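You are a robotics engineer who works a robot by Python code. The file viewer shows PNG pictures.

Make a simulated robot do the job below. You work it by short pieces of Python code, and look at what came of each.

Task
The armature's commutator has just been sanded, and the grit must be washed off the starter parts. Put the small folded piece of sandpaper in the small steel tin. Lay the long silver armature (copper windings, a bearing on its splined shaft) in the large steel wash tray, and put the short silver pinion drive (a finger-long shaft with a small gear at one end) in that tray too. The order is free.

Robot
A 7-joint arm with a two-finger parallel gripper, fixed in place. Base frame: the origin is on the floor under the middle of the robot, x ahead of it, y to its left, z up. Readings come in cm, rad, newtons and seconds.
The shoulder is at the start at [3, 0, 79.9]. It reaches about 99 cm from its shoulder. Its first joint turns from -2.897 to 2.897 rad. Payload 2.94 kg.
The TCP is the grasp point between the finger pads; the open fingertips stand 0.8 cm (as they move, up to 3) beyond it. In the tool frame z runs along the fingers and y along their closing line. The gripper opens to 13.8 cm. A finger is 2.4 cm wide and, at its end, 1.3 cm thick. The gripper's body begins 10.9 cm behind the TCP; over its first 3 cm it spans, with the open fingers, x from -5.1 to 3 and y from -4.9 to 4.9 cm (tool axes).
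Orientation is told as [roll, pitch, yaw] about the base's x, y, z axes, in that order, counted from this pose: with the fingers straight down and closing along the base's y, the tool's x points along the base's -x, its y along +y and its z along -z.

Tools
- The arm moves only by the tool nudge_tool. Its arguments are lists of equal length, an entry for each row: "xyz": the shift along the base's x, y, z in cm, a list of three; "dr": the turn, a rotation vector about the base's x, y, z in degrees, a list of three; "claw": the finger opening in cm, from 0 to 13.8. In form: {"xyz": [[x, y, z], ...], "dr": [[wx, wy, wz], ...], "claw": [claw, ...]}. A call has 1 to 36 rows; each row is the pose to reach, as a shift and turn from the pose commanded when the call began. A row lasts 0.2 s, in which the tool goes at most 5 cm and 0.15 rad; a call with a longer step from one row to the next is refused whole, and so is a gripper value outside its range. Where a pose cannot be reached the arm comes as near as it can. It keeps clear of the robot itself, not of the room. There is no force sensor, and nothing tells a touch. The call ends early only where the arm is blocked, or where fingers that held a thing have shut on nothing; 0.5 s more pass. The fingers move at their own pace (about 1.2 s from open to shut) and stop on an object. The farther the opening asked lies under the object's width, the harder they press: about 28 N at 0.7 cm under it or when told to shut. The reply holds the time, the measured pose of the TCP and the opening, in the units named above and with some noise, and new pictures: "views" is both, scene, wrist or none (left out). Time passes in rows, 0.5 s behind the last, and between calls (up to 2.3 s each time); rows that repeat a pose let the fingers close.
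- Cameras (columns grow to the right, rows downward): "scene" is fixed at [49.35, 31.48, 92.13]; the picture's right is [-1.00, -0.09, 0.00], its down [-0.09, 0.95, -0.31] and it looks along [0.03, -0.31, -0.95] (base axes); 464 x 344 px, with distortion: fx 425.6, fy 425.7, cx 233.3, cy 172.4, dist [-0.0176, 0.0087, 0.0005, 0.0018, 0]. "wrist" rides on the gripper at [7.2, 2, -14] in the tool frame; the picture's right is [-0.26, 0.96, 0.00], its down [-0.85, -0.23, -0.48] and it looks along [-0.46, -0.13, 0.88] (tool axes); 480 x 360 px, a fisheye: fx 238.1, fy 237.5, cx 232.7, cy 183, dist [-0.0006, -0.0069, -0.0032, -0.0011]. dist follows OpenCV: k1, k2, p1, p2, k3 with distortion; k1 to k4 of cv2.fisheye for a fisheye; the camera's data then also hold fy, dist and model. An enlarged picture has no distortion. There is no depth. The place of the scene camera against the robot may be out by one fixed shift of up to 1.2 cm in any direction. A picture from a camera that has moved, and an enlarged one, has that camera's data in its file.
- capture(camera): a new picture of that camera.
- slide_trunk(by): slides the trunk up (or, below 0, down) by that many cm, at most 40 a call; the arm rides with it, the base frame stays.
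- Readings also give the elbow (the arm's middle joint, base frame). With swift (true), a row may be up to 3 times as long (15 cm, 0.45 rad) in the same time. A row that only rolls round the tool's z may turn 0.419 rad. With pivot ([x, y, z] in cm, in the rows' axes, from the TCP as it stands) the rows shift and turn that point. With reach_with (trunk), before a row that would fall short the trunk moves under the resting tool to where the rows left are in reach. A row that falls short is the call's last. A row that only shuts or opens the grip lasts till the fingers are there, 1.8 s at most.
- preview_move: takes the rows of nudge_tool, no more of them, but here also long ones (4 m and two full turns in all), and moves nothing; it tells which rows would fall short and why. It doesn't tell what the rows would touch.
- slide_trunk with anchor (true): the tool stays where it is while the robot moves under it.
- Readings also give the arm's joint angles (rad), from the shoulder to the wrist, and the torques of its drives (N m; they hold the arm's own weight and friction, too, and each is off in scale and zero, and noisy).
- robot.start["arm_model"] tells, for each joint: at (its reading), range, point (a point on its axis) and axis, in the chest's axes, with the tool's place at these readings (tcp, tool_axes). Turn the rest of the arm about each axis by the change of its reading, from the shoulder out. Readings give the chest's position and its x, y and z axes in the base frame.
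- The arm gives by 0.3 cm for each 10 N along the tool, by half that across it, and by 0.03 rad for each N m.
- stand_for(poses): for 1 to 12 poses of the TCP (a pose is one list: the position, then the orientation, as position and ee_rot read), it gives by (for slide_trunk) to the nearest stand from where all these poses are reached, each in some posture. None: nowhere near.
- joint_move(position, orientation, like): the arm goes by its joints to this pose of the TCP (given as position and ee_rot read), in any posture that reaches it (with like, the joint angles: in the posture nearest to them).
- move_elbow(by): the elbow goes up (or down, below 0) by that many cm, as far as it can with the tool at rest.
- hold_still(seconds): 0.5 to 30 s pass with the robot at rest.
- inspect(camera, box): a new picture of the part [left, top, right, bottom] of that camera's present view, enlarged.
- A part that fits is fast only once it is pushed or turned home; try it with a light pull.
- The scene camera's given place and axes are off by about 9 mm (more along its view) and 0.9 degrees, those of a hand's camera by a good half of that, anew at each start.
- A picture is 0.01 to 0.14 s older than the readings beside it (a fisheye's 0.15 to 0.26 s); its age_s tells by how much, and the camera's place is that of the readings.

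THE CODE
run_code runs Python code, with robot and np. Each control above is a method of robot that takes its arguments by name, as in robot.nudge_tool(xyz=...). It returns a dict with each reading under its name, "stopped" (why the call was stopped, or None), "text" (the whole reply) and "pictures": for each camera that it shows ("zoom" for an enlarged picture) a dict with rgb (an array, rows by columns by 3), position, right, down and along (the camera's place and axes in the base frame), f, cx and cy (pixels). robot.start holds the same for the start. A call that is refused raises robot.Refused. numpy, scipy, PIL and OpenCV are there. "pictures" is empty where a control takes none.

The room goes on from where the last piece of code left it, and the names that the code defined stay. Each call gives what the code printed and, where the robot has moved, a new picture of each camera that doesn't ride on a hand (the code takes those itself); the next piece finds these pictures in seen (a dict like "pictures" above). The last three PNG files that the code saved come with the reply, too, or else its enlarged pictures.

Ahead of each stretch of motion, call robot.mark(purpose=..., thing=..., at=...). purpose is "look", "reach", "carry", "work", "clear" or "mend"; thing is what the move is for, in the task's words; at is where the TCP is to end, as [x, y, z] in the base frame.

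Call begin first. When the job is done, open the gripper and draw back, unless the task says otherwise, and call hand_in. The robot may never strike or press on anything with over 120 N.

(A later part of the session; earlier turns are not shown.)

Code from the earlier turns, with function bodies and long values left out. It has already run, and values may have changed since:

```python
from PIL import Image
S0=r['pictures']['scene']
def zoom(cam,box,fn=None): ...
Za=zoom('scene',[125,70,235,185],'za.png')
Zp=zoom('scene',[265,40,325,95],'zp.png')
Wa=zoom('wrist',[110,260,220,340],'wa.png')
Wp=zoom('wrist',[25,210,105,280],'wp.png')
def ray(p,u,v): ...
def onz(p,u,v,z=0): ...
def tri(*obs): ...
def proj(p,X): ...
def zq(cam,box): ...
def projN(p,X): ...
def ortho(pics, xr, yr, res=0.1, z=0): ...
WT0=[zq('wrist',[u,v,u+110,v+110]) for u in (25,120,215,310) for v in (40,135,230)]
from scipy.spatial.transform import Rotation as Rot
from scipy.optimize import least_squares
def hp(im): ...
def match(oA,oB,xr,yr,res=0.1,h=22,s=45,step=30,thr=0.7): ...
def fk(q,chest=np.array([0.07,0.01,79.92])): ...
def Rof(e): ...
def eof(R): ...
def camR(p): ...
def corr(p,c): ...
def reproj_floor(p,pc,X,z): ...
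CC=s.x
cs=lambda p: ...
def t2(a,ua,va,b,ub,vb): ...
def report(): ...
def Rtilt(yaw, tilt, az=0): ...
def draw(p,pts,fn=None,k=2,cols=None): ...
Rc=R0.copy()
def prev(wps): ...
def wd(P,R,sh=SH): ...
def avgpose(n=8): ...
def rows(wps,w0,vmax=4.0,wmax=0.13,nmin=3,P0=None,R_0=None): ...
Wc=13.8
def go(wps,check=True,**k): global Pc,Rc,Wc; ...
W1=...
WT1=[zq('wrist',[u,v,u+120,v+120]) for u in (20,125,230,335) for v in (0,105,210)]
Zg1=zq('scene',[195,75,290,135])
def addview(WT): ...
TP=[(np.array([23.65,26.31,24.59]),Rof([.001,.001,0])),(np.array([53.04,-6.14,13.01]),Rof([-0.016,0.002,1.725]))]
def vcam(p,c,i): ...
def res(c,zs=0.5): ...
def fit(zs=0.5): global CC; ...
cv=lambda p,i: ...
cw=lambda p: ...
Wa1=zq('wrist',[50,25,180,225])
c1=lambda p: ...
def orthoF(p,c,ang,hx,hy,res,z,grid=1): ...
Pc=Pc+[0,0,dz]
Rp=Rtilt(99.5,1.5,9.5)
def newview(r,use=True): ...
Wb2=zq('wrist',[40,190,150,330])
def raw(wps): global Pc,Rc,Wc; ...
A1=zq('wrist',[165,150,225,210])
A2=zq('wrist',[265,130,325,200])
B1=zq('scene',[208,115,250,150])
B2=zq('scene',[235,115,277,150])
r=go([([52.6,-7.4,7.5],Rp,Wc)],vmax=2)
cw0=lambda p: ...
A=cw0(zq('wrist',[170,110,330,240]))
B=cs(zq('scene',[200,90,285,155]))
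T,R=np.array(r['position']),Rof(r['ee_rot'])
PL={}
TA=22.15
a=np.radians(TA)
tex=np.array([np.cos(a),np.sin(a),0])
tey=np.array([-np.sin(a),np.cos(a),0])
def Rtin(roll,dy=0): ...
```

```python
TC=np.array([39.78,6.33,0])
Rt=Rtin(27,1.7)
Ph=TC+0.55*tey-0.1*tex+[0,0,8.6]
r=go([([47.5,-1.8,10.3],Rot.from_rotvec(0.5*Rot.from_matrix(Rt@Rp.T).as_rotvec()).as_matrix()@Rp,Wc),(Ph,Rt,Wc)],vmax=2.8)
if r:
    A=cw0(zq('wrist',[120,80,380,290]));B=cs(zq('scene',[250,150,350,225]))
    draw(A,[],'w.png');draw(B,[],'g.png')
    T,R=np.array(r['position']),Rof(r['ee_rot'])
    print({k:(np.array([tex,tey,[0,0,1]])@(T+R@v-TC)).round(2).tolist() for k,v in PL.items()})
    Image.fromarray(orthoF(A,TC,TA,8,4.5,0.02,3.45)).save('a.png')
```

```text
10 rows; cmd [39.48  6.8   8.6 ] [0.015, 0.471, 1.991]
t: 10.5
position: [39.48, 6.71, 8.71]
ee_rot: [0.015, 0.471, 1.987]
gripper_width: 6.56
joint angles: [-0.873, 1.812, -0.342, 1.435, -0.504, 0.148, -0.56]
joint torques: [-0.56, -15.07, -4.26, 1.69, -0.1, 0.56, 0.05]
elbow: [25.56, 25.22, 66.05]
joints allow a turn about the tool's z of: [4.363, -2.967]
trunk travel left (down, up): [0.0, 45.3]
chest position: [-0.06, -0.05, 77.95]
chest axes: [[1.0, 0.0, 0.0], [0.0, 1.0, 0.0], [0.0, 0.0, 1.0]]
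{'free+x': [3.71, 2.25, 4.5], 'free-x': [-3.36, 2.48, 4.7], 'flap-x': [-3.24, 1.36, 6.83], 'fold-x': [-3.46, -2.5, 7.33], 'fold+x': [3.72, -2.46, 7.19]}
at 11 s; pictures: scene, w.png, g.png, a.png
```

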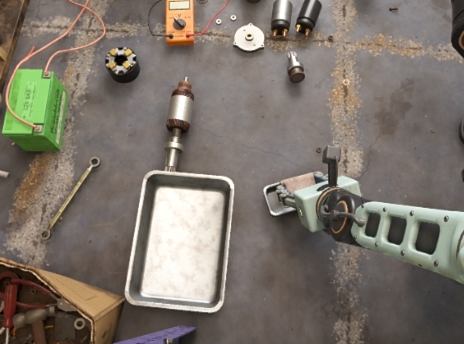

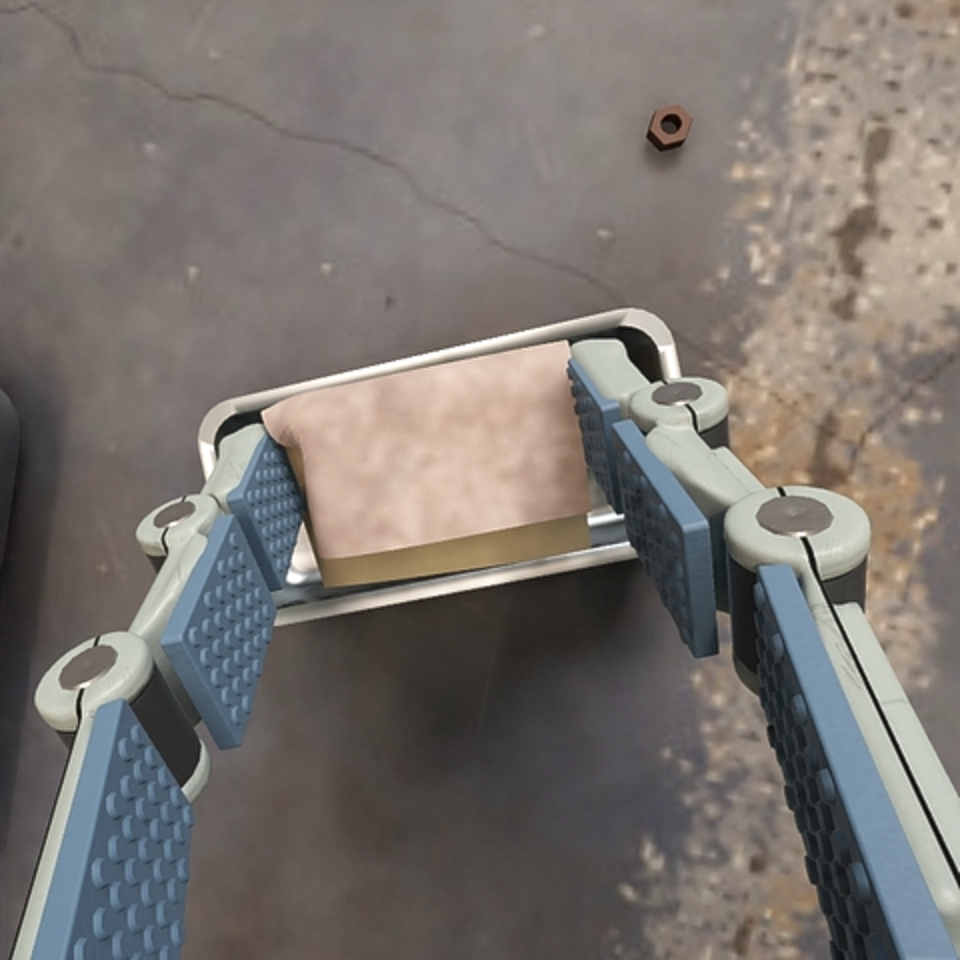

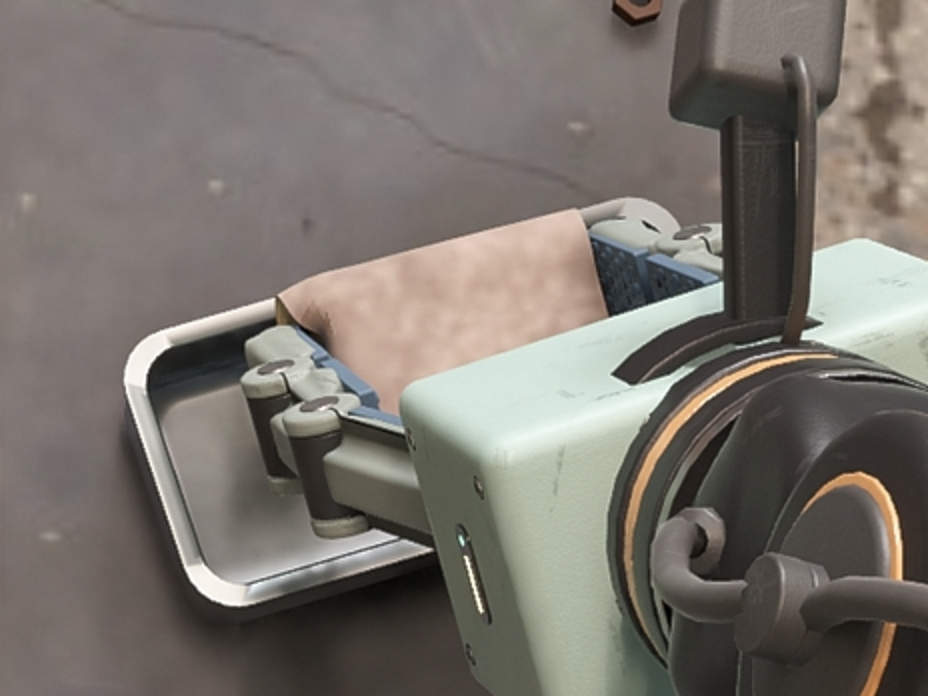

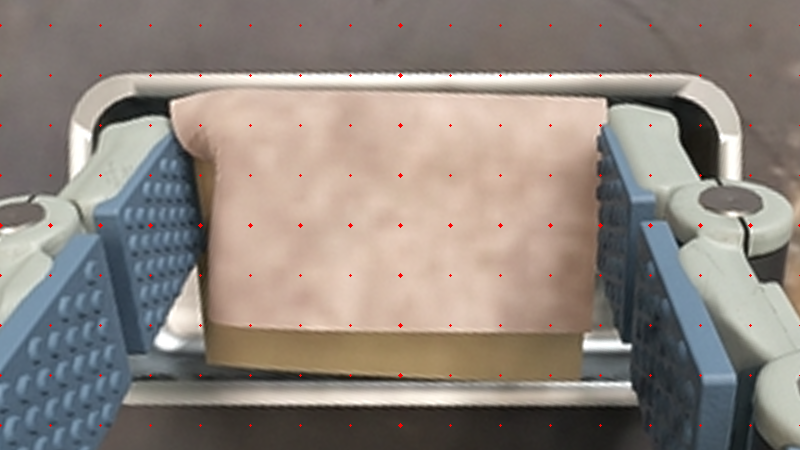

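```python
b=TC+0.24*tey-0.15*tex
Pe=b+0.12*tey+[0,0,4.15]
robot.mark(purpose='carry',thing='small folded piece of sandpaper',at=Pe.tolist())
r=go([(b+0.55*tey+[0,0,7.2],Rt,Wc),(b+0.5*tey+[0,0,4.9],Rtin(26,1.7),Wc),(Pe,Rtin(19,1.7),Wc)],vmax=1.3,wmax=0.07)
if r:
    A=cw0(zq('wrist',[120,80,380,290]));draw(A,[],'w.png')
    draw(zq('scene',[250,150,350,225]),[],'g.png')
```

```text
8 rows; cmd [39.51  6.61  4.15] [0.01, 0.331, 1.989]
t: 12.4
position: [39.4, 6.58, 4.28]
ee_rot: [0.011, 0.33, 1.988]
gripper_width: 6.5
joint angles: [-0.709, 1.881, -0.286, 1.328, -0.562, 0.059, -0.644]
joint torques: [-1.26, -14.51, -3.74, 0.73, -0.12, 0.44, 0.13]
elbow: [29.14, 21.03, 63.84]
joints allow a turn about the tool's z of: [5.411, -2.967]
trunk travel left (down, up): [0.0, 45.3]
chest position: [-0.06, -0.05, 77.95]
chest axes: [[1.0, 0.0, 0.0], [0.0, 1.0, 0.0], [0.0, 0.0, 1.0]]
at 12 s; pictures: scene, w.png, g.png
```

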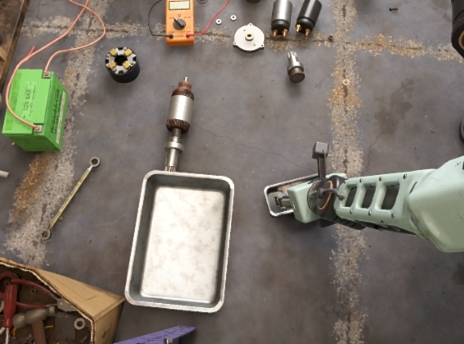

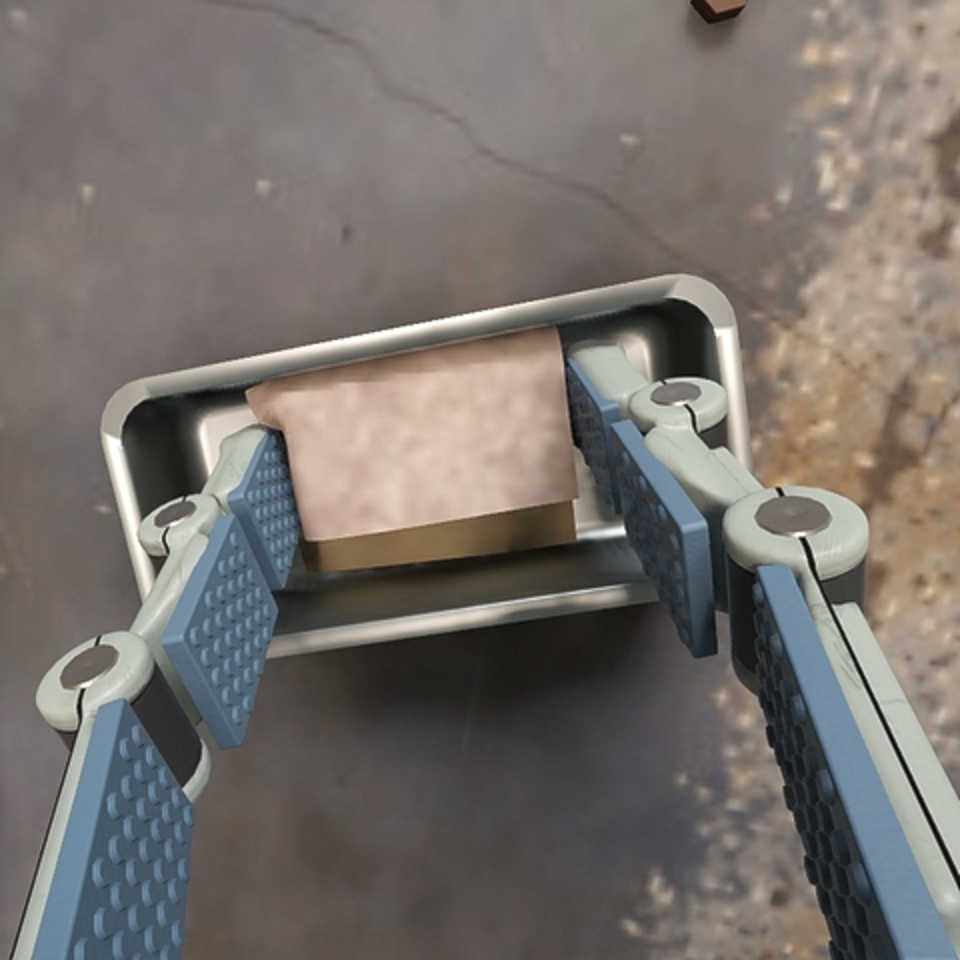

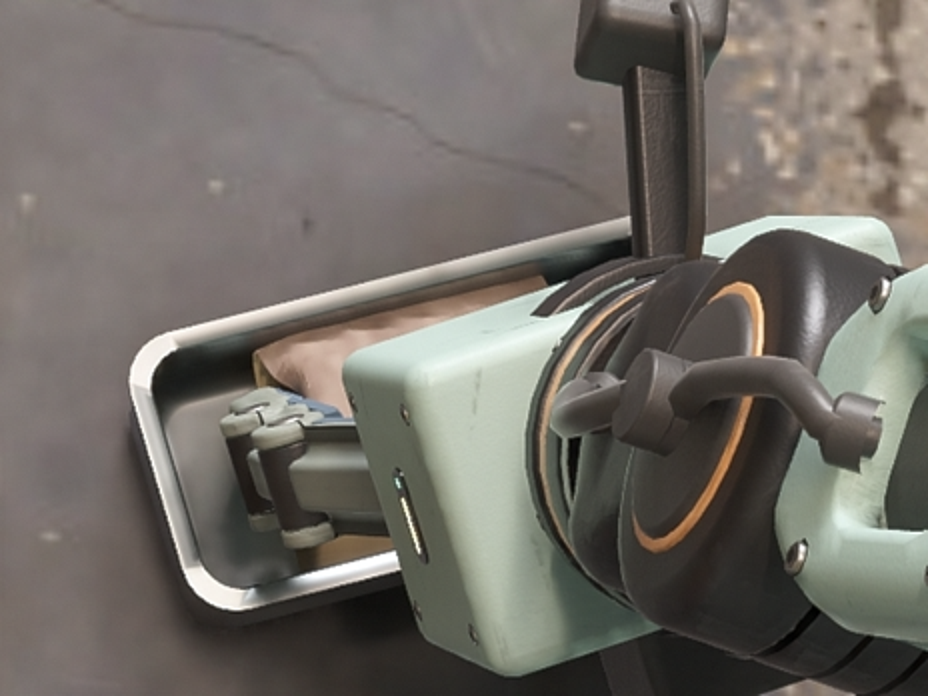

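```python
robot.mark(purpose='clear',thing='small folded piece of sandpaper',at=(Pc+[0,0,5.5]).tolist())
r=raw([(Pc,Rc,8.4),(Pc+[0,0,0.8],Rc,8.4),(Pc+[0,0,2.4],Rc,8.4),(Pc+[0,0,4.3],Rtin(17,1.7),8.4),(Pc+[0,-0.2,5.5],Rtin(15,1.7),8.4)])
A=cw0(zq('wrist',[120,60,380,290]));draw(A,[],'w.png')
draw(zq('scene',[250,150,350,225]),[],'g.png')
```

```text
cmd [39.51  6.41  9.65] [0.008, 0.262, 1.988]
t: 14.3
position: [39.44, 6.45, 9.8]
ee_rot: [0.004, 0.263, 1.987]
gripper_width: 8.47
joint angles: [-0.675, 1.709, -0.29, 1.56, -0.604, -0.063, -0.682]
joint torques: [-0.44, -14.94, -3.36, 1.05, -0.16, 0.4, 0.04]
elbow: [31.17, 21.37, 69.69]
joints allow a turn about the tool's z of: [6.283, -2.967]
trunk travel left (down, up): [0.0, 45.3]
chest position: [-0.06, -0.05, 77.95]
chest axes: [[1.0, 0.0, 0.0], [0.0, 1.0, 0.0], [0.0, 0.0, 1.0]]
at 14 s; pictures: scene, w.png, g.png
```

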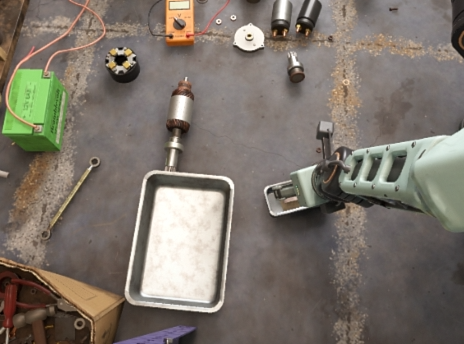

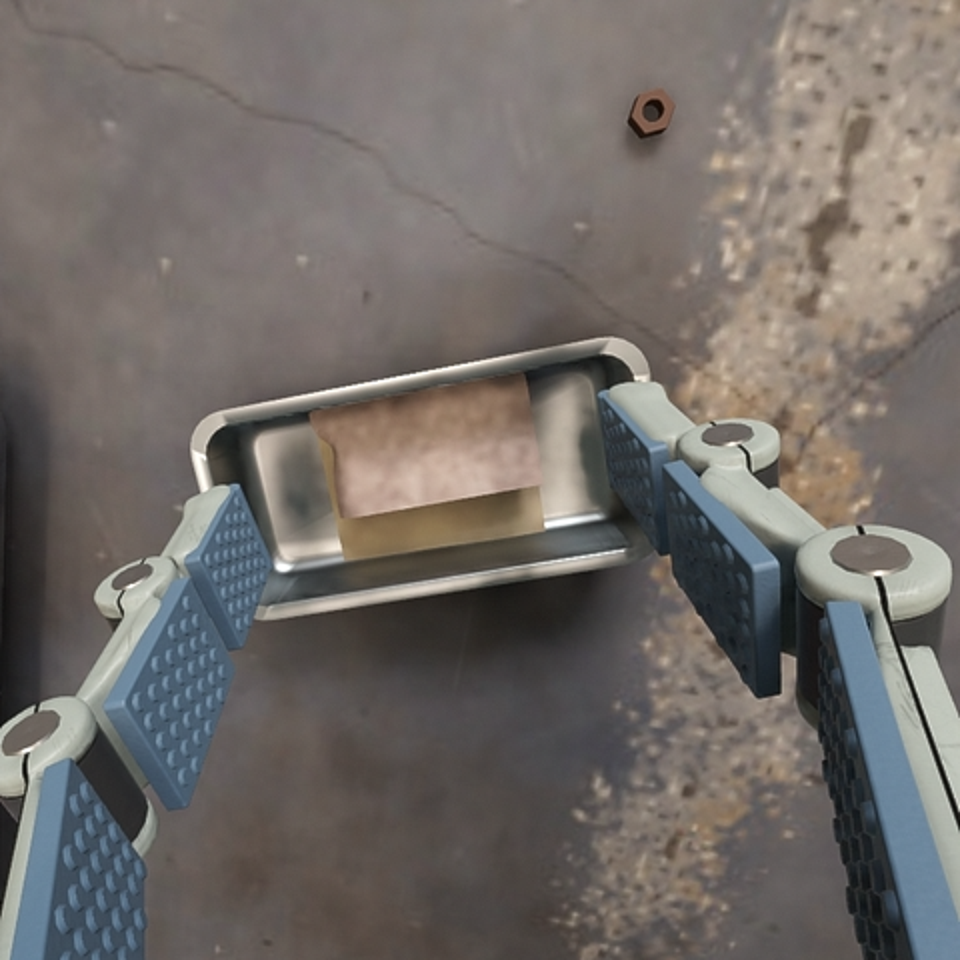

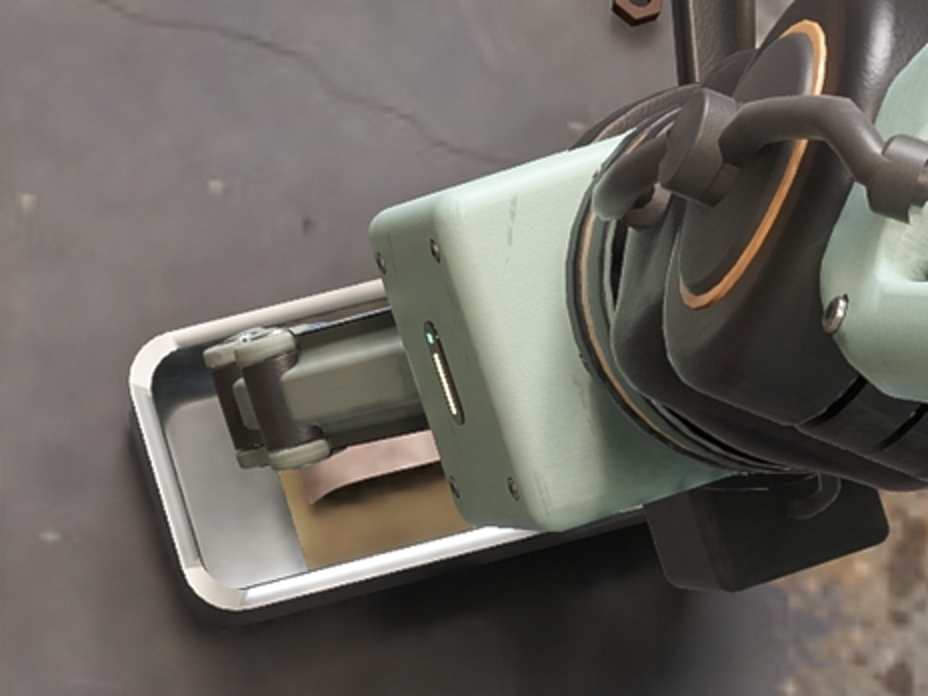

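```python
c2=lambda p:cv(p,2)
print('tip',tri((cs(Za),251,25),(cw(Wa),114,249),(c1(Wa1),226,101)))
# core silhouette rays
sil=[(cs(Za),203.5,85),(cs(Za),196.5,150),(cs(Za),274,97),(cs(Za),264.5,162),(c1(Wa1),220,239),(c1(Wa1),261,339),(c1(Wa1),324,228),(c1(Wa1),351.5,322)]
im=np.hstack([orthoF(cs(Za),(67,-8),0,5,14,0.03,2.6),orthoF(cw(Wa),(67,-8),0,7,14,0.03,2.6),orthoF(c1(Wa1),(67,-8),0,5,14,0.03,2.6),orthoF(c2(Wb2),(67,-8),0,5,14,0.03,2.6)])
Image.fromarray(im).save('a.png')
def f(x):
    a=np.array([x[0],-10,x[2]]);u=np.array([x[1],1,0]);u/=np.linalg.norm(u);E=[]
    for p,uu,vv in sil:
        o,d=ray(p,uu,vv);n=np.cross(u,d);E.append(abs((o-a)@n)/np.linalg.norm(n)-x[3])
    return E
s=least_squares(f,[67,0,2.6,2.6]);print(s.x.tolist(),s.fun)
ZT2=zq('scene',[120,165,240,315])
Image.fromarray(np.hstack([orthoF(cs(ZT2),(63,18),0,12,16,0.04,z) for z in (5.5,0.1)])).save('b.png')
Wn=cw0(zq('wrist',[0,90,110,260]));draw(Wn,[],'c.png')
```

```text
tip (array([ 66.72, -19.26,   2.6 ]), [0.07, 0.11, 0.06])
[66.84064637742034, 0.007328360671555313, 2.8256466993713363, 2.6326599994818323] [ 0.11 -0.15 -0.02 -0.03 -0.06  0.1   0.09 -0.03]
at 14 s; pictures: a.png, b.png, c.png
```

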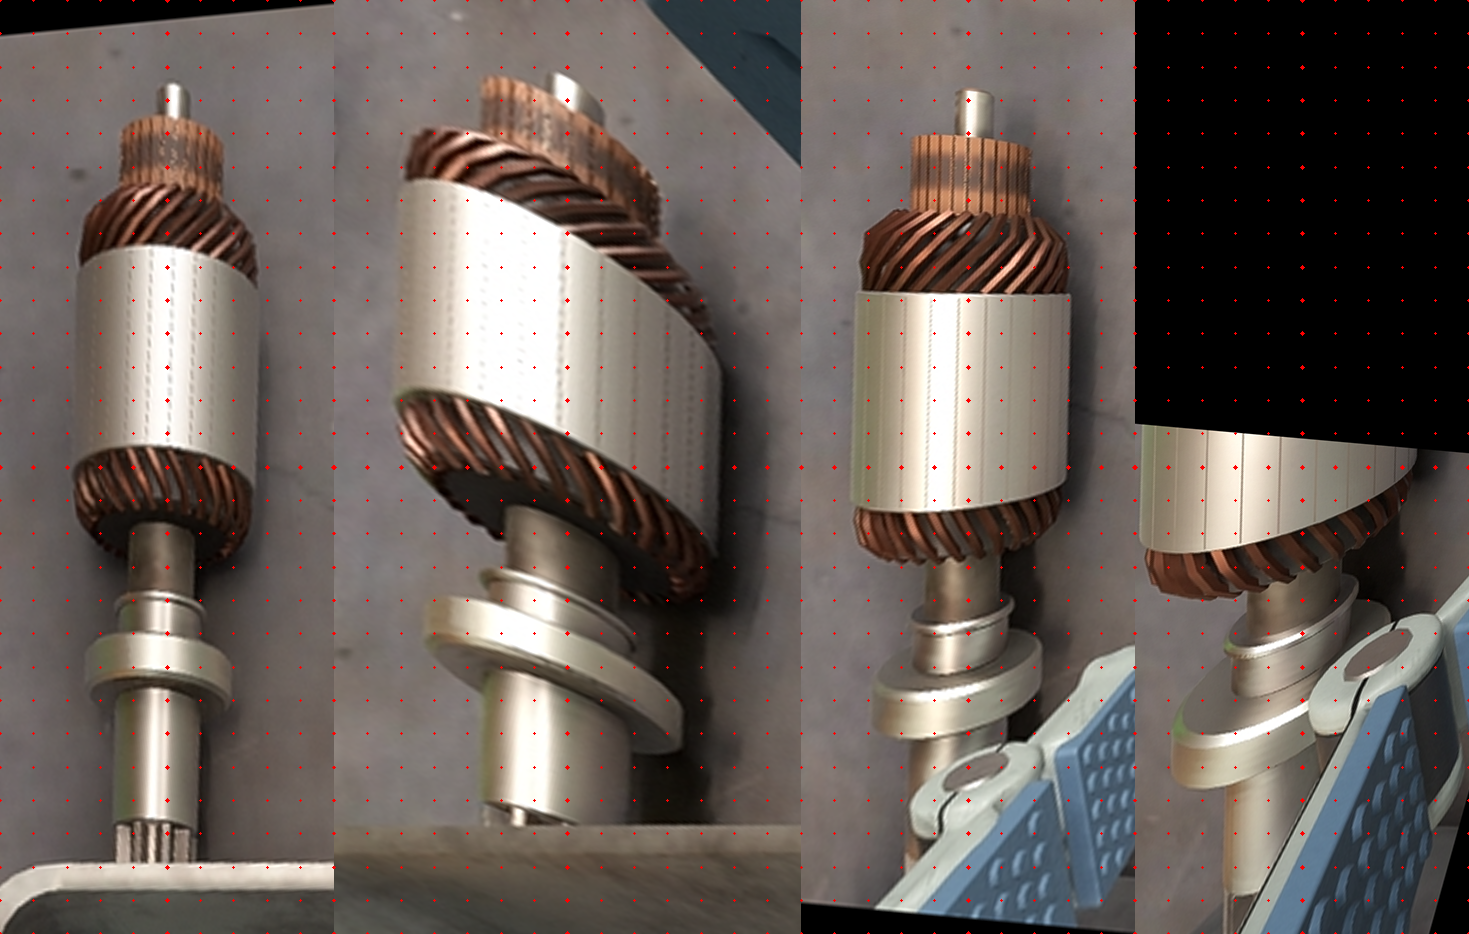

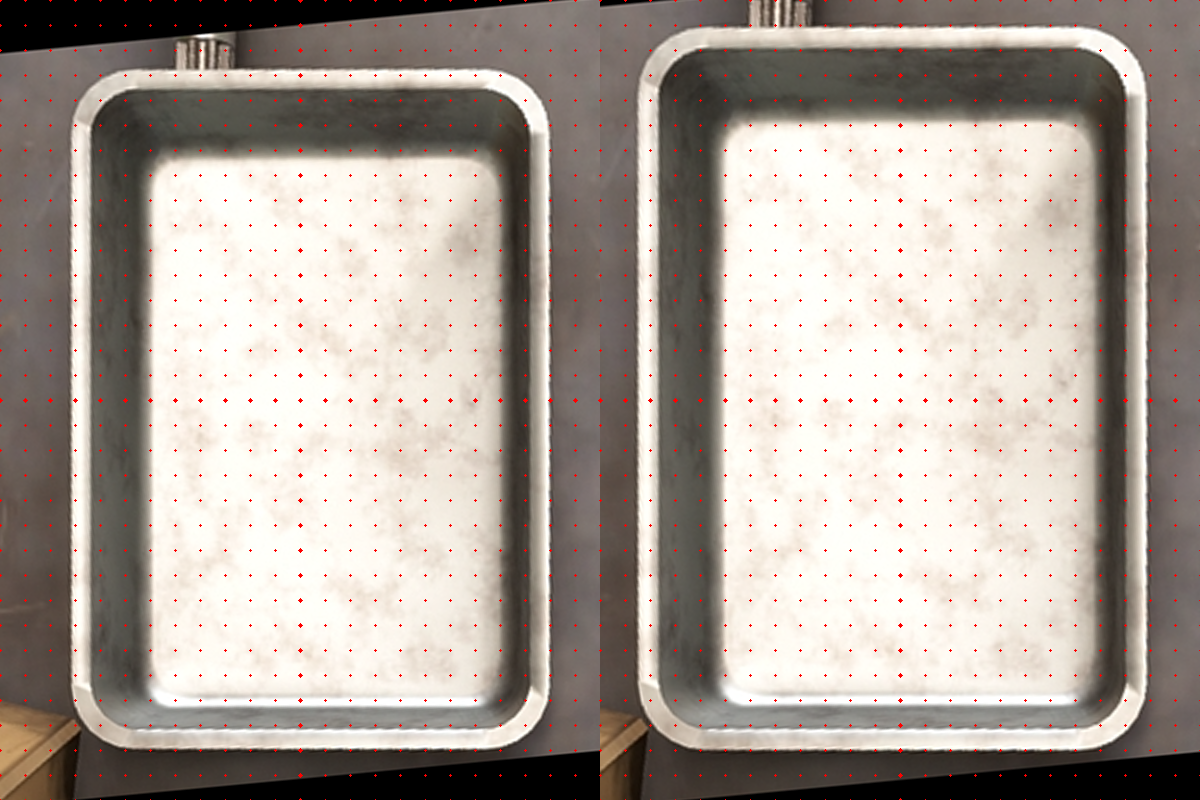

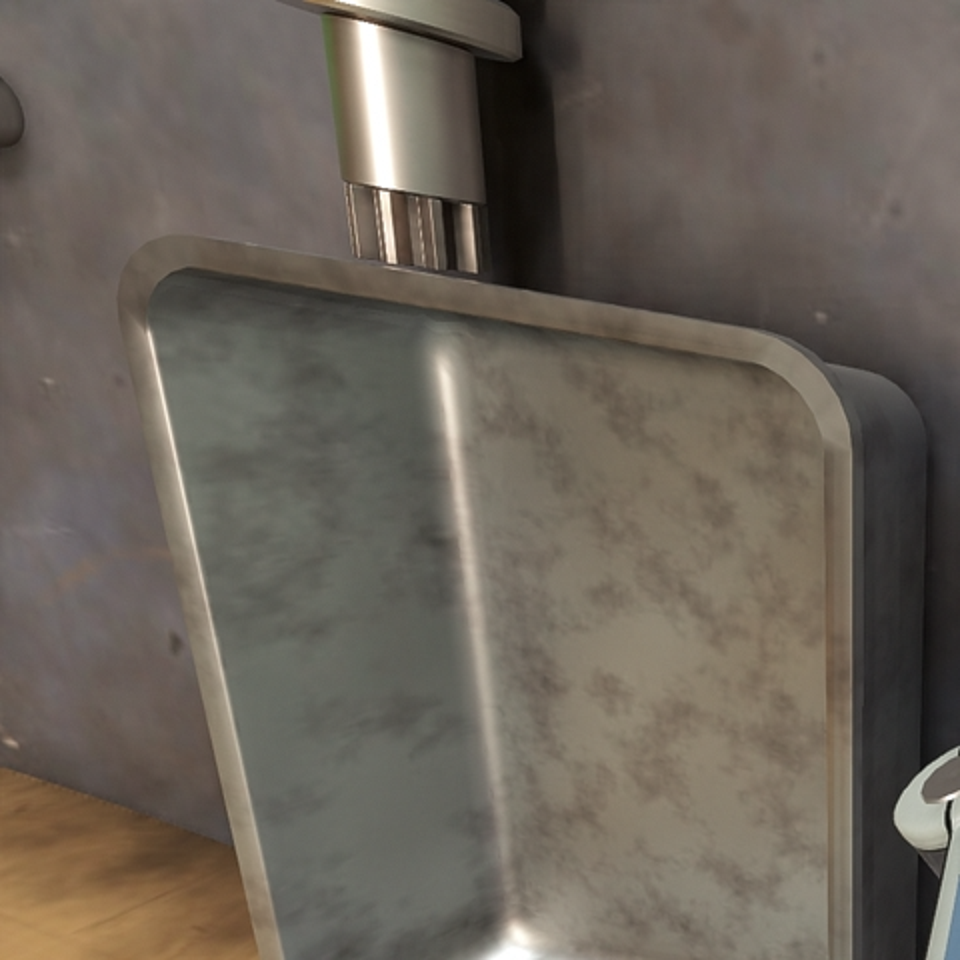

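```python
i3,WT3=newview(r)
c3=lambda p:cv(p,3)
Wn=c3(zq('wrist',[0,90,110,260]))
Wf=robot.capture(camera='wrist')['pictures']['wrist'];u,v=proj(c3(Wf),[67.3,4,2.6]);print(u,v)
We=c3(zq('wrist',[max(0,u-20),v-25,u+25,v+25]));draw(We,[],'c.png')
WTr0=[cw(p) for p in WT0]
Image.fromarray(np.hstack([orthoF(We,(67,4),0,5,4,0.02,2.6),orthoF(We,(67,4),0,5,4,0.02,5.5)])).save('a.png')
ims=[ortho(ps,(51,75),(2,34),0.06,5.5) for ps in ([cs(ZT2)],WTr0,[c1(p) for p in WT1],[Wn])]
Image.fromarray(np.hstack(ims)).save('b.png');print(We['position'])
```

```text
matches 442 277 [1.13 0.64]
cost 276.70747148116897 scene [-1.82  0.27  1.95] [-0.12  0.13 -0.07] wrist [-0.64 -0.52  1.2 ] [ 0.02 -0.15 -0.04] floor 0.04110320783744211 0.09611135511611751 fing [ 0.05  0.07 -0.16 -0.12]
[[ 0.02  0.01  0.08 -0.05 -0.01  0.03]
 [ 0.03  0.03 -0.05  0.04  0.02  0.02]
 [ 0.01 -0.02  0.25  0.12  0.08 -0.  ]
 [-0.07 -0.02 -0.27 -0.12 -0.11 -0.04]]
30.278873837325705 118.14714182409818
[39.71  2.62 23.76]
at 14 s; pictures: c.png, a.png, b.png
```

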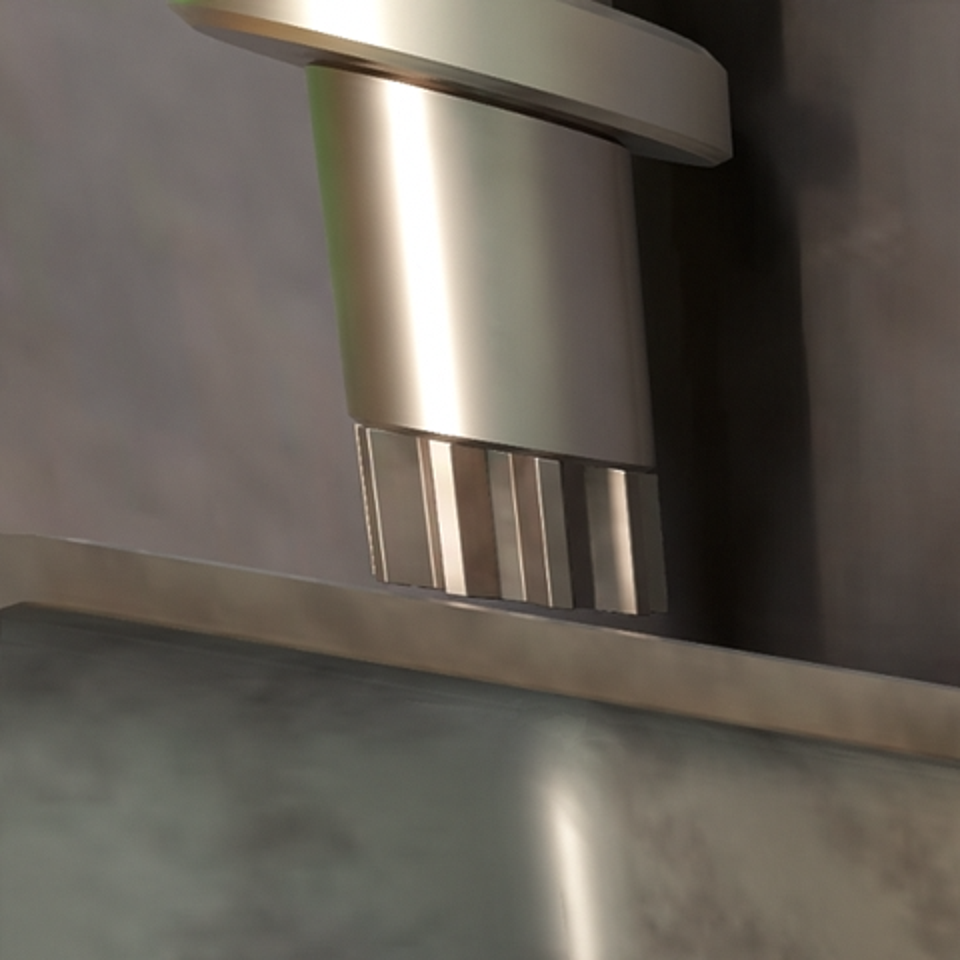

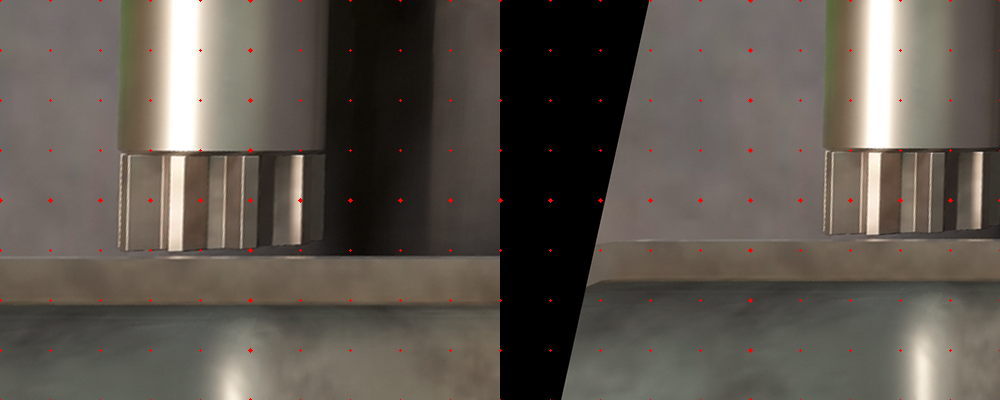

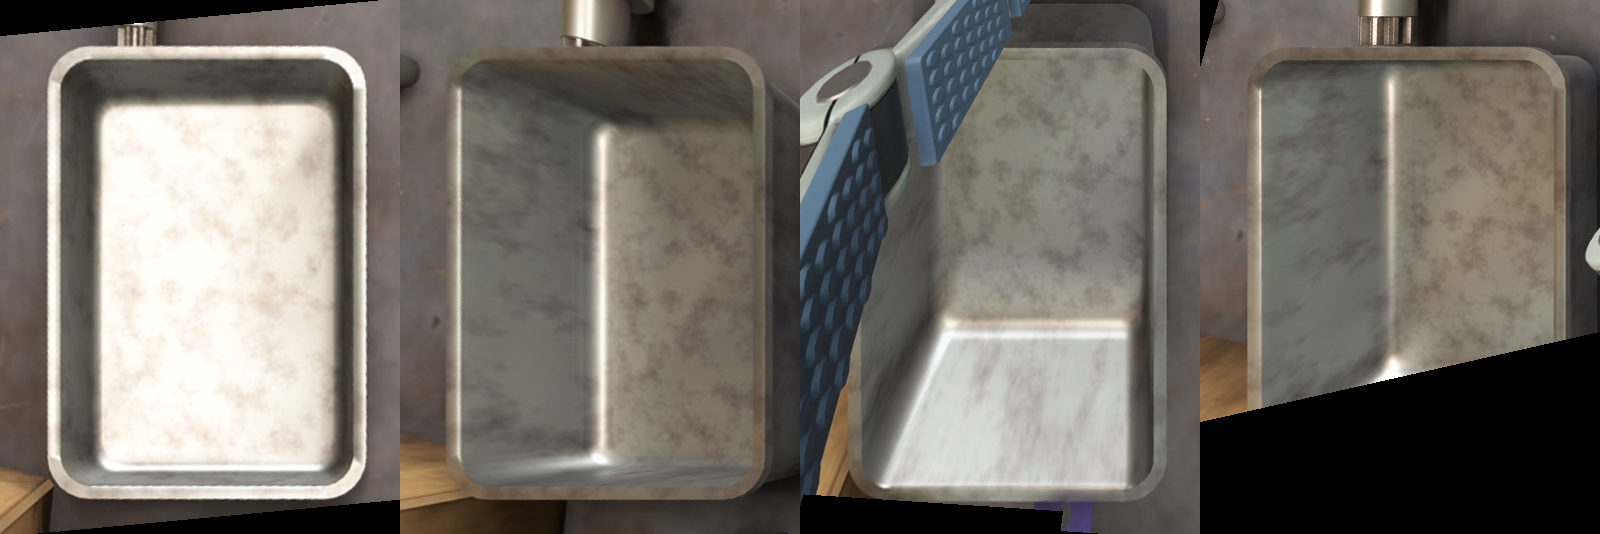

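```python
def best(WT,X):
    sc=[]
    for p in WT:
        u,v=projN(p,np.array(X,float));h,w=p['rgb'].shape[:2];sc.append(np.nan_to_num(min(u,w-u,v,h-v),nan=-1e9))
    return WT[int(np.argmax(sc))]
X=[41.5,-25,2]
ps=[cs(Zp),cw(Wp),c1(best(WT1,X)),c3(best(WT3,X))]
Image.fromarray(np.vstack([np.hstack([orthoF(p,(41.5,-25),0,4,6,0.025,z) for p in ps]) for z in (1.2,2.0)])).save('a.png')
```

```text
at 14 s; pictures: a.png
```

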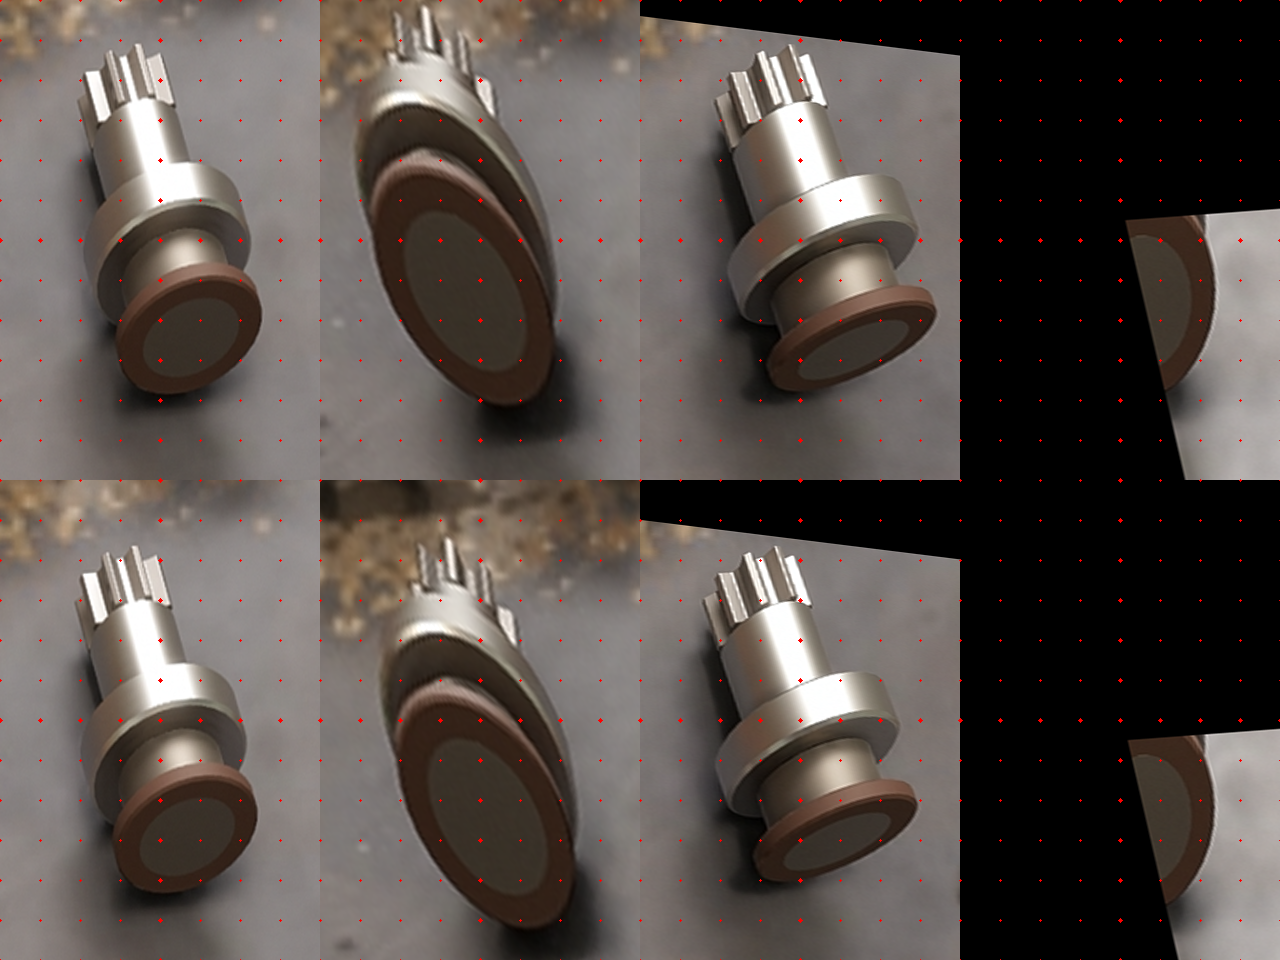

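```python
T,R=TP[1]
for obs in ([(cs(Zg1),70,240.5,-1,-1),(cs(Zg1),380.5,226,-1,1),(c1(W1),136,205.3,1,-1),(c1(W1),348.3,156.3,1,1)],[(cs(Zg1),63,195,-1,-1),(cs(Zg1),394,179,-1,1),(c1(W1),108.3,253.3,1,-1),(c1(W1),389.3,192,1,1)]):
    def f(x):
        E=[]
        for p,u,v,sx,sy in obs:
            o,d=ray(p,u,v);E.append(np.cross(T+R@(x*[sx,sy,1])-o,d))
        return np.concatenate(E)
    s=least_squares(f,[1.5,6,-2]);print(s.x,'lat',s.x[1]-4.81,'s',2.05-s.x[2],abs(s.fun).max())
for uv in ((275,35),(285,35),(298,31),(307,34)): print(onz(cs(S0),*uv,2.3))
print(onz(cs(S0),330.5,38,0.3))
# tray floor edges
Image.fromarray(np.hstack([orthoF(p,(62,18),0,11,15,0.04,0.1) for p in (cs(ZT2),Wn,c1(best(WT1,[58,7,0])))])).save('a.png')
```

```text
[ 1.33  6.23 -1.49] lat 1.4216368752103943 s 3.5390281551108154 0.07548989770592485
[ 1.34  6.34 -5.55] lat 1.5254516460184382 s 7.604686931939991 0.05396915370074007
[ 46.83 -33.25   2.3 ]
[ 44.41 -33.48   2.3 ]
[ 41.31 -34.93   2.3 ]
[ 39.09 -34.28   2.3 ]
[ 32.95 -35.16   0.3 ]
at 14 s; pictures: a.png
```

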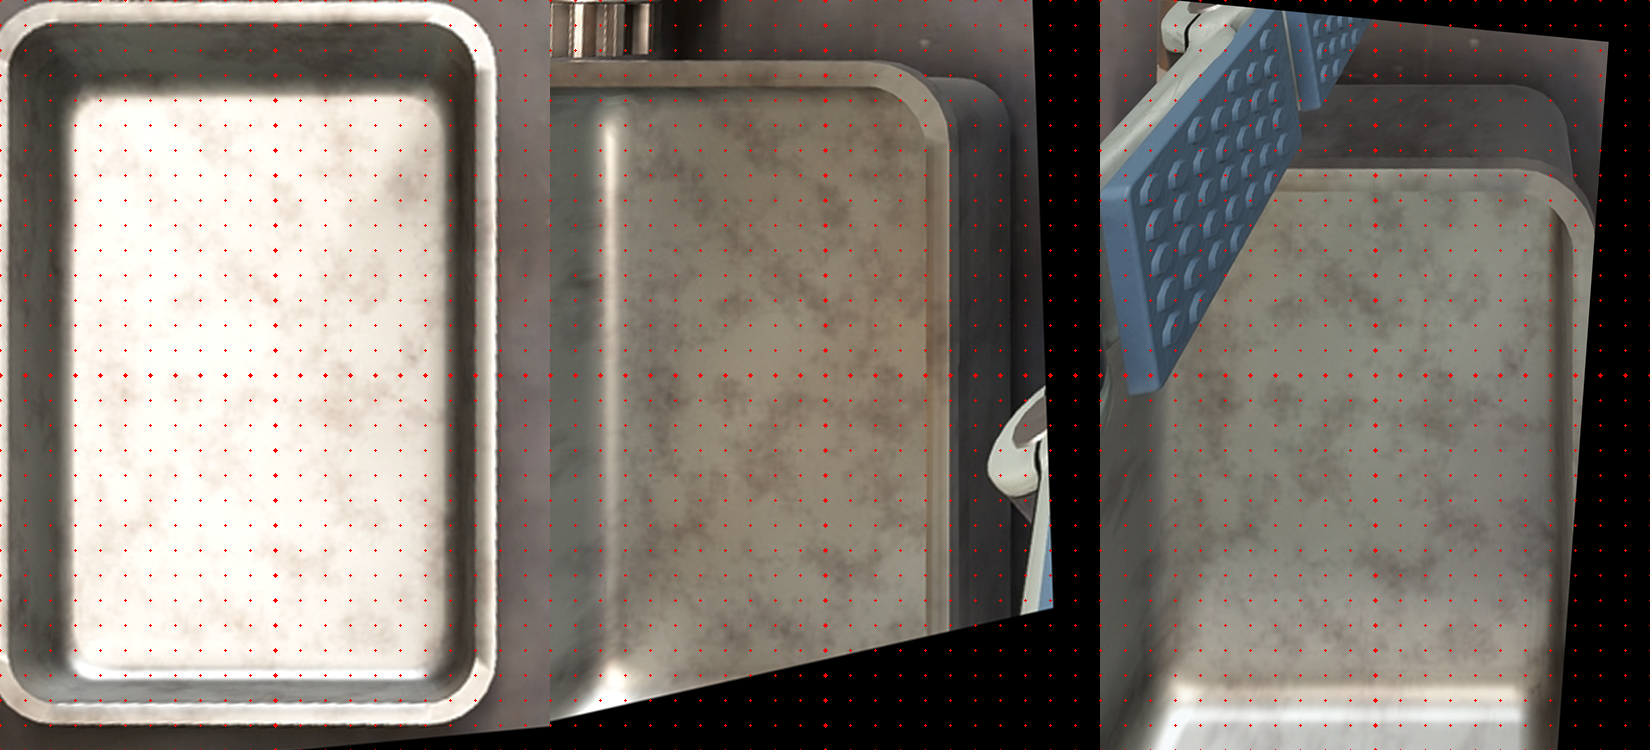

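```python
from scipy.optimize import minimize
def tip(w): s=-0.064+w/20; return 0.8+10*(np.sqrt(1-s*s)-0.78)-0.03
def fingpts(w):
    prof=[(0,0),(1.3,0),(1.3,1.2),(1.35,2.5),(2.0,2.95),(2.25,3.55),(2.0,4.2),(1.9,5),(1.9,5.8),(2,6.6),(2.35,7.3),(2.35,8),(2.2,9),(0,2),(0,4)]
    return np.array([[sx*(1.2 if s<2.6 else 1.4),sy*(w/2+l),tip(w)-s] for l,s in prof for sx in(-1,0,1) for sy in(-1,1)])
def trayclear(P):
    z=np.clip(P[:,2],0,5.5);hx=7.85+z*0.9/5.5;hy=12.0+z*0.82/5.5
    qx=abs(P[:,0]-62.57)-hx+1.5;qy=abs(P[:,1]-18.39)-hy+1.5
    d=-(np.hypot(np.maximum(qx,0),np.maximum(qy,0))+np.minimum(np.maximum(qx,qy),0)-1.5)
    h=np.maximum(P[:,2]-5.5,0)
    return np.where(h>0,np.hypot(np.maximum(d,0),h),d)
def dense(w):
    F=fingpts(w).reshape(15,6,3)[1:13];t=np.linspace(0,11,45);i=np.minimum(t.astype(int),10);f=(t-i)[:,None,None]
    return np.vstack([fingpts(w),(F[i]*(1-f)+F[i+1]*f).reshape(-1,3)])
ARM=[(-10.6,-9.2,.5),(-9.2,-6.9,1.55),(-6.9,-4.55,2.5),(-4.55,1.45,2.65),(1.45,3.2,2.6),(3.2,6.6,1.3),(6.6,7.9,2.2),(7.9,13.58,1.22)]
PIN=[(-4.75,-0.6,1.2),(-0.6,0.6,2.0),(0.6,2.2,1.25),(2.2,2.65,1.78)]
def frame(u):
    c=np.cross(u,[0,0,1.]);c/=np.linalg.norm(c);return c,np.cross(c,u)
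def cylpts(S,C,u):
    c,n=frame(u);a=np.linspace(0,2*np.pi,16,endpoint=False);ring=np.outer(np.cos(a),c)+np.outer(np.sin(a),n)
    return np.vstack([C+s*u+r*ring for s0,s1,r in S for s in np.linspace(s0,s1,max(2,int(s1-s0)+1))])
def cyld(S,C,u,P):
    s=(P-C)@u;rr=np.linalg.norm(P-C-np.outer(s,u),axis=1);D=[]
    for s0,s1,r in S:
        a=np.maximum(s0-s,s-s1);b=rr-r;D.append(np.hypot(np.maximum(a,0),np.maximum(b,0))+np.minimum(np.maximum(a,b),0))
    return np.min(D,0)
def Rg(yaw,tilt,lean):
    # yaw: azimuth of closing line; tilt about the part's axis (fingers outward); lean about closing line (fingers toward +axis)
    return Rot.from_euler('ZYX',[yaw,-tilt,lean],degrees=True).as_matrix()@Rtilt(90,0)
def uax(yaw,pitch=0): return Rot.from_euler('ZX',[yaw,pitch],degrees=True).as_matrix()[:,1]
def reachm(P,R):
    W=P-27.2*R[:,2];return 35.2-np.hypot(np.hypot(W[0]-2.94,W[1]+.05)-30.2,W[2]-58.05)
def grasp(C,R,w,d): return np.array(C,float)-(tip(w)-d)*R[:,2]
FP,FA=dense(4.8),dense(6.1)
def lay(x,d1=0.7,d2=0.8):
    Cp=np.array([x[0],x[1],2.2]);up=uax(x[2]*10,11);R1=Rg(*x[2:5]*10);P1=grasp(Cp,R1,4,d1);F1=P1+FP@R1.T
    Ca=np.array([x[5],x[6],2.8]);ua=uax(x[7]*10);R2=Rg(*x[7:10]*10);P2=grasp(Ca,R2,5.3,d2);F2=P2+FA@R2.T
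    pp=cylpts(PIN,Cp,up)
    return np.array([trayclear(F1).min(),(F1[:,2].min()-.15)*2,reachm(P1,R1)*2,trayclear(pp).min(),trayclear(F2).min(),(F2[:,2].min()-.15)*2,reachm(P2,R2)*2,trayclear(cylpts(ARM[:3],Ca,ua)).min()*1.3,trayclear(cylpts(ARM[3:],Ca,ua)).min()*1.3,cyld(ARM,Ca,ua,pp).min()*.7,cyld(PIN,Cp,up,F2).min()*.7])
def solve(x0,fixyaw=True):
    bd=[(50,70),(6,30),(x0[2],x0[2]),(-3,3),(-2.8,2.8),(55,70),(10,25),(-3,3),(-3,3),(-1.5,1.5),(-5,5)]
    s=minimize(lambda y:-y[10],np.r_[x0,-1],constraints=dict(type='ineq',fun=lambda y:lay(y[:10])-y[10]),bounds=bd,method='SLSQP',options=dict(maxiter=60))
    print(round(s.x[10],2),s.x[:10]*[1,1,10,10,10,1,1,10,10,10]);return s.x[:10]
for yw in (-90,-60,-40,-20,0,30,60,90,115):
    a=np.radians(24-yw);solve(np.array([58.5,25,yw/10,2*np.cos(a),2*np.sin(a),62,16.7,-2,1.7,1.0]))
print()
for yw in (-90,-45,0,20,45,90):
    a=np.radians(10-yw);solve(np.array([58,10,yw/10,1*np.cos(a),1*np.sin(a),63,16.7,2,2,0]))
```

```text
0.83 [ 60.03  23.21 -90.    -8.34  26.93  62.4   16.05 -30.    17.18  15.  ]
0.77 [ 59.92  23.91 -60.     3.04  28.    62.51  16.03 -29.63  17.61  15.  ]
0.53 [ 60.22  22.59 -40.     9.38  23.    62.98  15.97 -28.2   19.45  15.  ]
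0.16 [ 59.97  23.1  -20.    14.95  17.04  60.85  15.54 -30.    21.26  13.92]
0.15 [59.68 23.21  0.   19.    8.93 63.33 16.72 -5.88 23.5  10.55]
0.04 [ 59.83  23.99  30.    22.97  -0.    61.82  15.44 -30.    17.32  10.31]
0.41 [ 59.12  23.51  60.    15.4  -13.23  62.67  15.73 -30.    19.77  14.89]
0.95 [ 58.45  25.86  90.     8.03 -24.    62.14  16.14 -30.    16.29  15.  ]
0.91 [ 59.46  24.25 115.     2.   -26.94  62.21  16.12 -30.    16.54  15.  ]

0.41 [ 59.62  10.32 -90.    13.    18.42  62.37  18.07  29.71  23.13  -4.42]
0.48 [ 59.13  10.82 -45.     1.66  10.44  62.26  17.94  28.89  22.76  -3.89]
0.36 [59.42 11.27  0.    9.13  6.4  62.39 18.14 30.   22.73 -7.29]
0.43 [59.81 11.42 20.   11.5   1.2  62.33 18.03 29.45 23.28 -3.37]
0.55 [59.76 10.89 45.    9.84 -5.1  62.12 17.79 27.94 22.01 -4.66]
0.43 [ 57.93  10.29  90.   -14.79 -14.79  62.34  18.04  29.52  23.04  -4.29]
at 14 s; pictures: none, as the robot has not moved
```

```python
Cp=np.array([41.45,-24.3,2.05]);R1=Rg(13.5,0,-24);G1=grasp(Cp,R1,4,0.8);H1=G1-6*R1[:,2]
Cq=np.array([58.5,25.6,2.2]);R1b=Rg(92,8,-24);Q1=grasp(Cq,R1b,4,0.8)
print(lay(np.array([58.5,25.6,9.2,.8,-2.4,62,16.5,-2.5,1.75,1.2]),d1=0.8))
mid=lambda A,B,f:Rot.from_rotvec(f*Rot.from_matrix(B@A.T).as_rotvec()).as_matrix()@A
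w1=[([41,-8,11.5],mid(Rc,R1,.6),7),(H1,R1,6.4)]
t=prev(w1+[(G1,R1,6.4),(G1+[1,1,6],R1,4),([52,2,14],mid(R1,R1b,.5),4),(Q1+[0,0,7],R1b,4),(Q1,R1b,4)])['text'];print(t)
if 'every' in t:
    robot.mark(purpose='reach',thing='short silver pinion drive',at=G1.tolist())
    r=go(w1)
    A=cw0(zq('wrist',[130,60,370,270]));draw(A,[proj(A,Cp)],'w.png')
    Image.fromarray(orthoF(A,Cp,13.5,6,7,0.02,2.05)).save('a.png')
```

```text
[1.23 0.77 0.89 1.   1.55 0.88 0.71 0.91 1.89 0.22 2.89]
every row is in reach
10 rows; cmd [ 40.68 -21.11   9.43] [0.0, 0.419, 1.806]
t: 16.7
position: [40.77, -21.09, 9.64]
ee_rot: [0.002, 0.413, 1.808]
gripper_width: 6.43
joint angles: [-0.293, 1.88, -0.56, 1.484, -0.644, -0.216, -0.728]
joint torques: [-1.27, -14.11, -6.35, 2.68, 0.07, 0.51, 0.19]
elbow: [35.39, 7.79, 64.25]
joints allow a turn about the tool's z of: [6.283, -2.967]
trunk travel left (down, up): [0.0, 45.3]
chest position: [-0.06, -0.05, 77.95]
chest axes: [[1.0, 0.0, 0.0], [0.0, 1.0, 0.0], [0.0, 0.0, 1.0]]
at 17 s; pictures: scene, w.png, a.png
```

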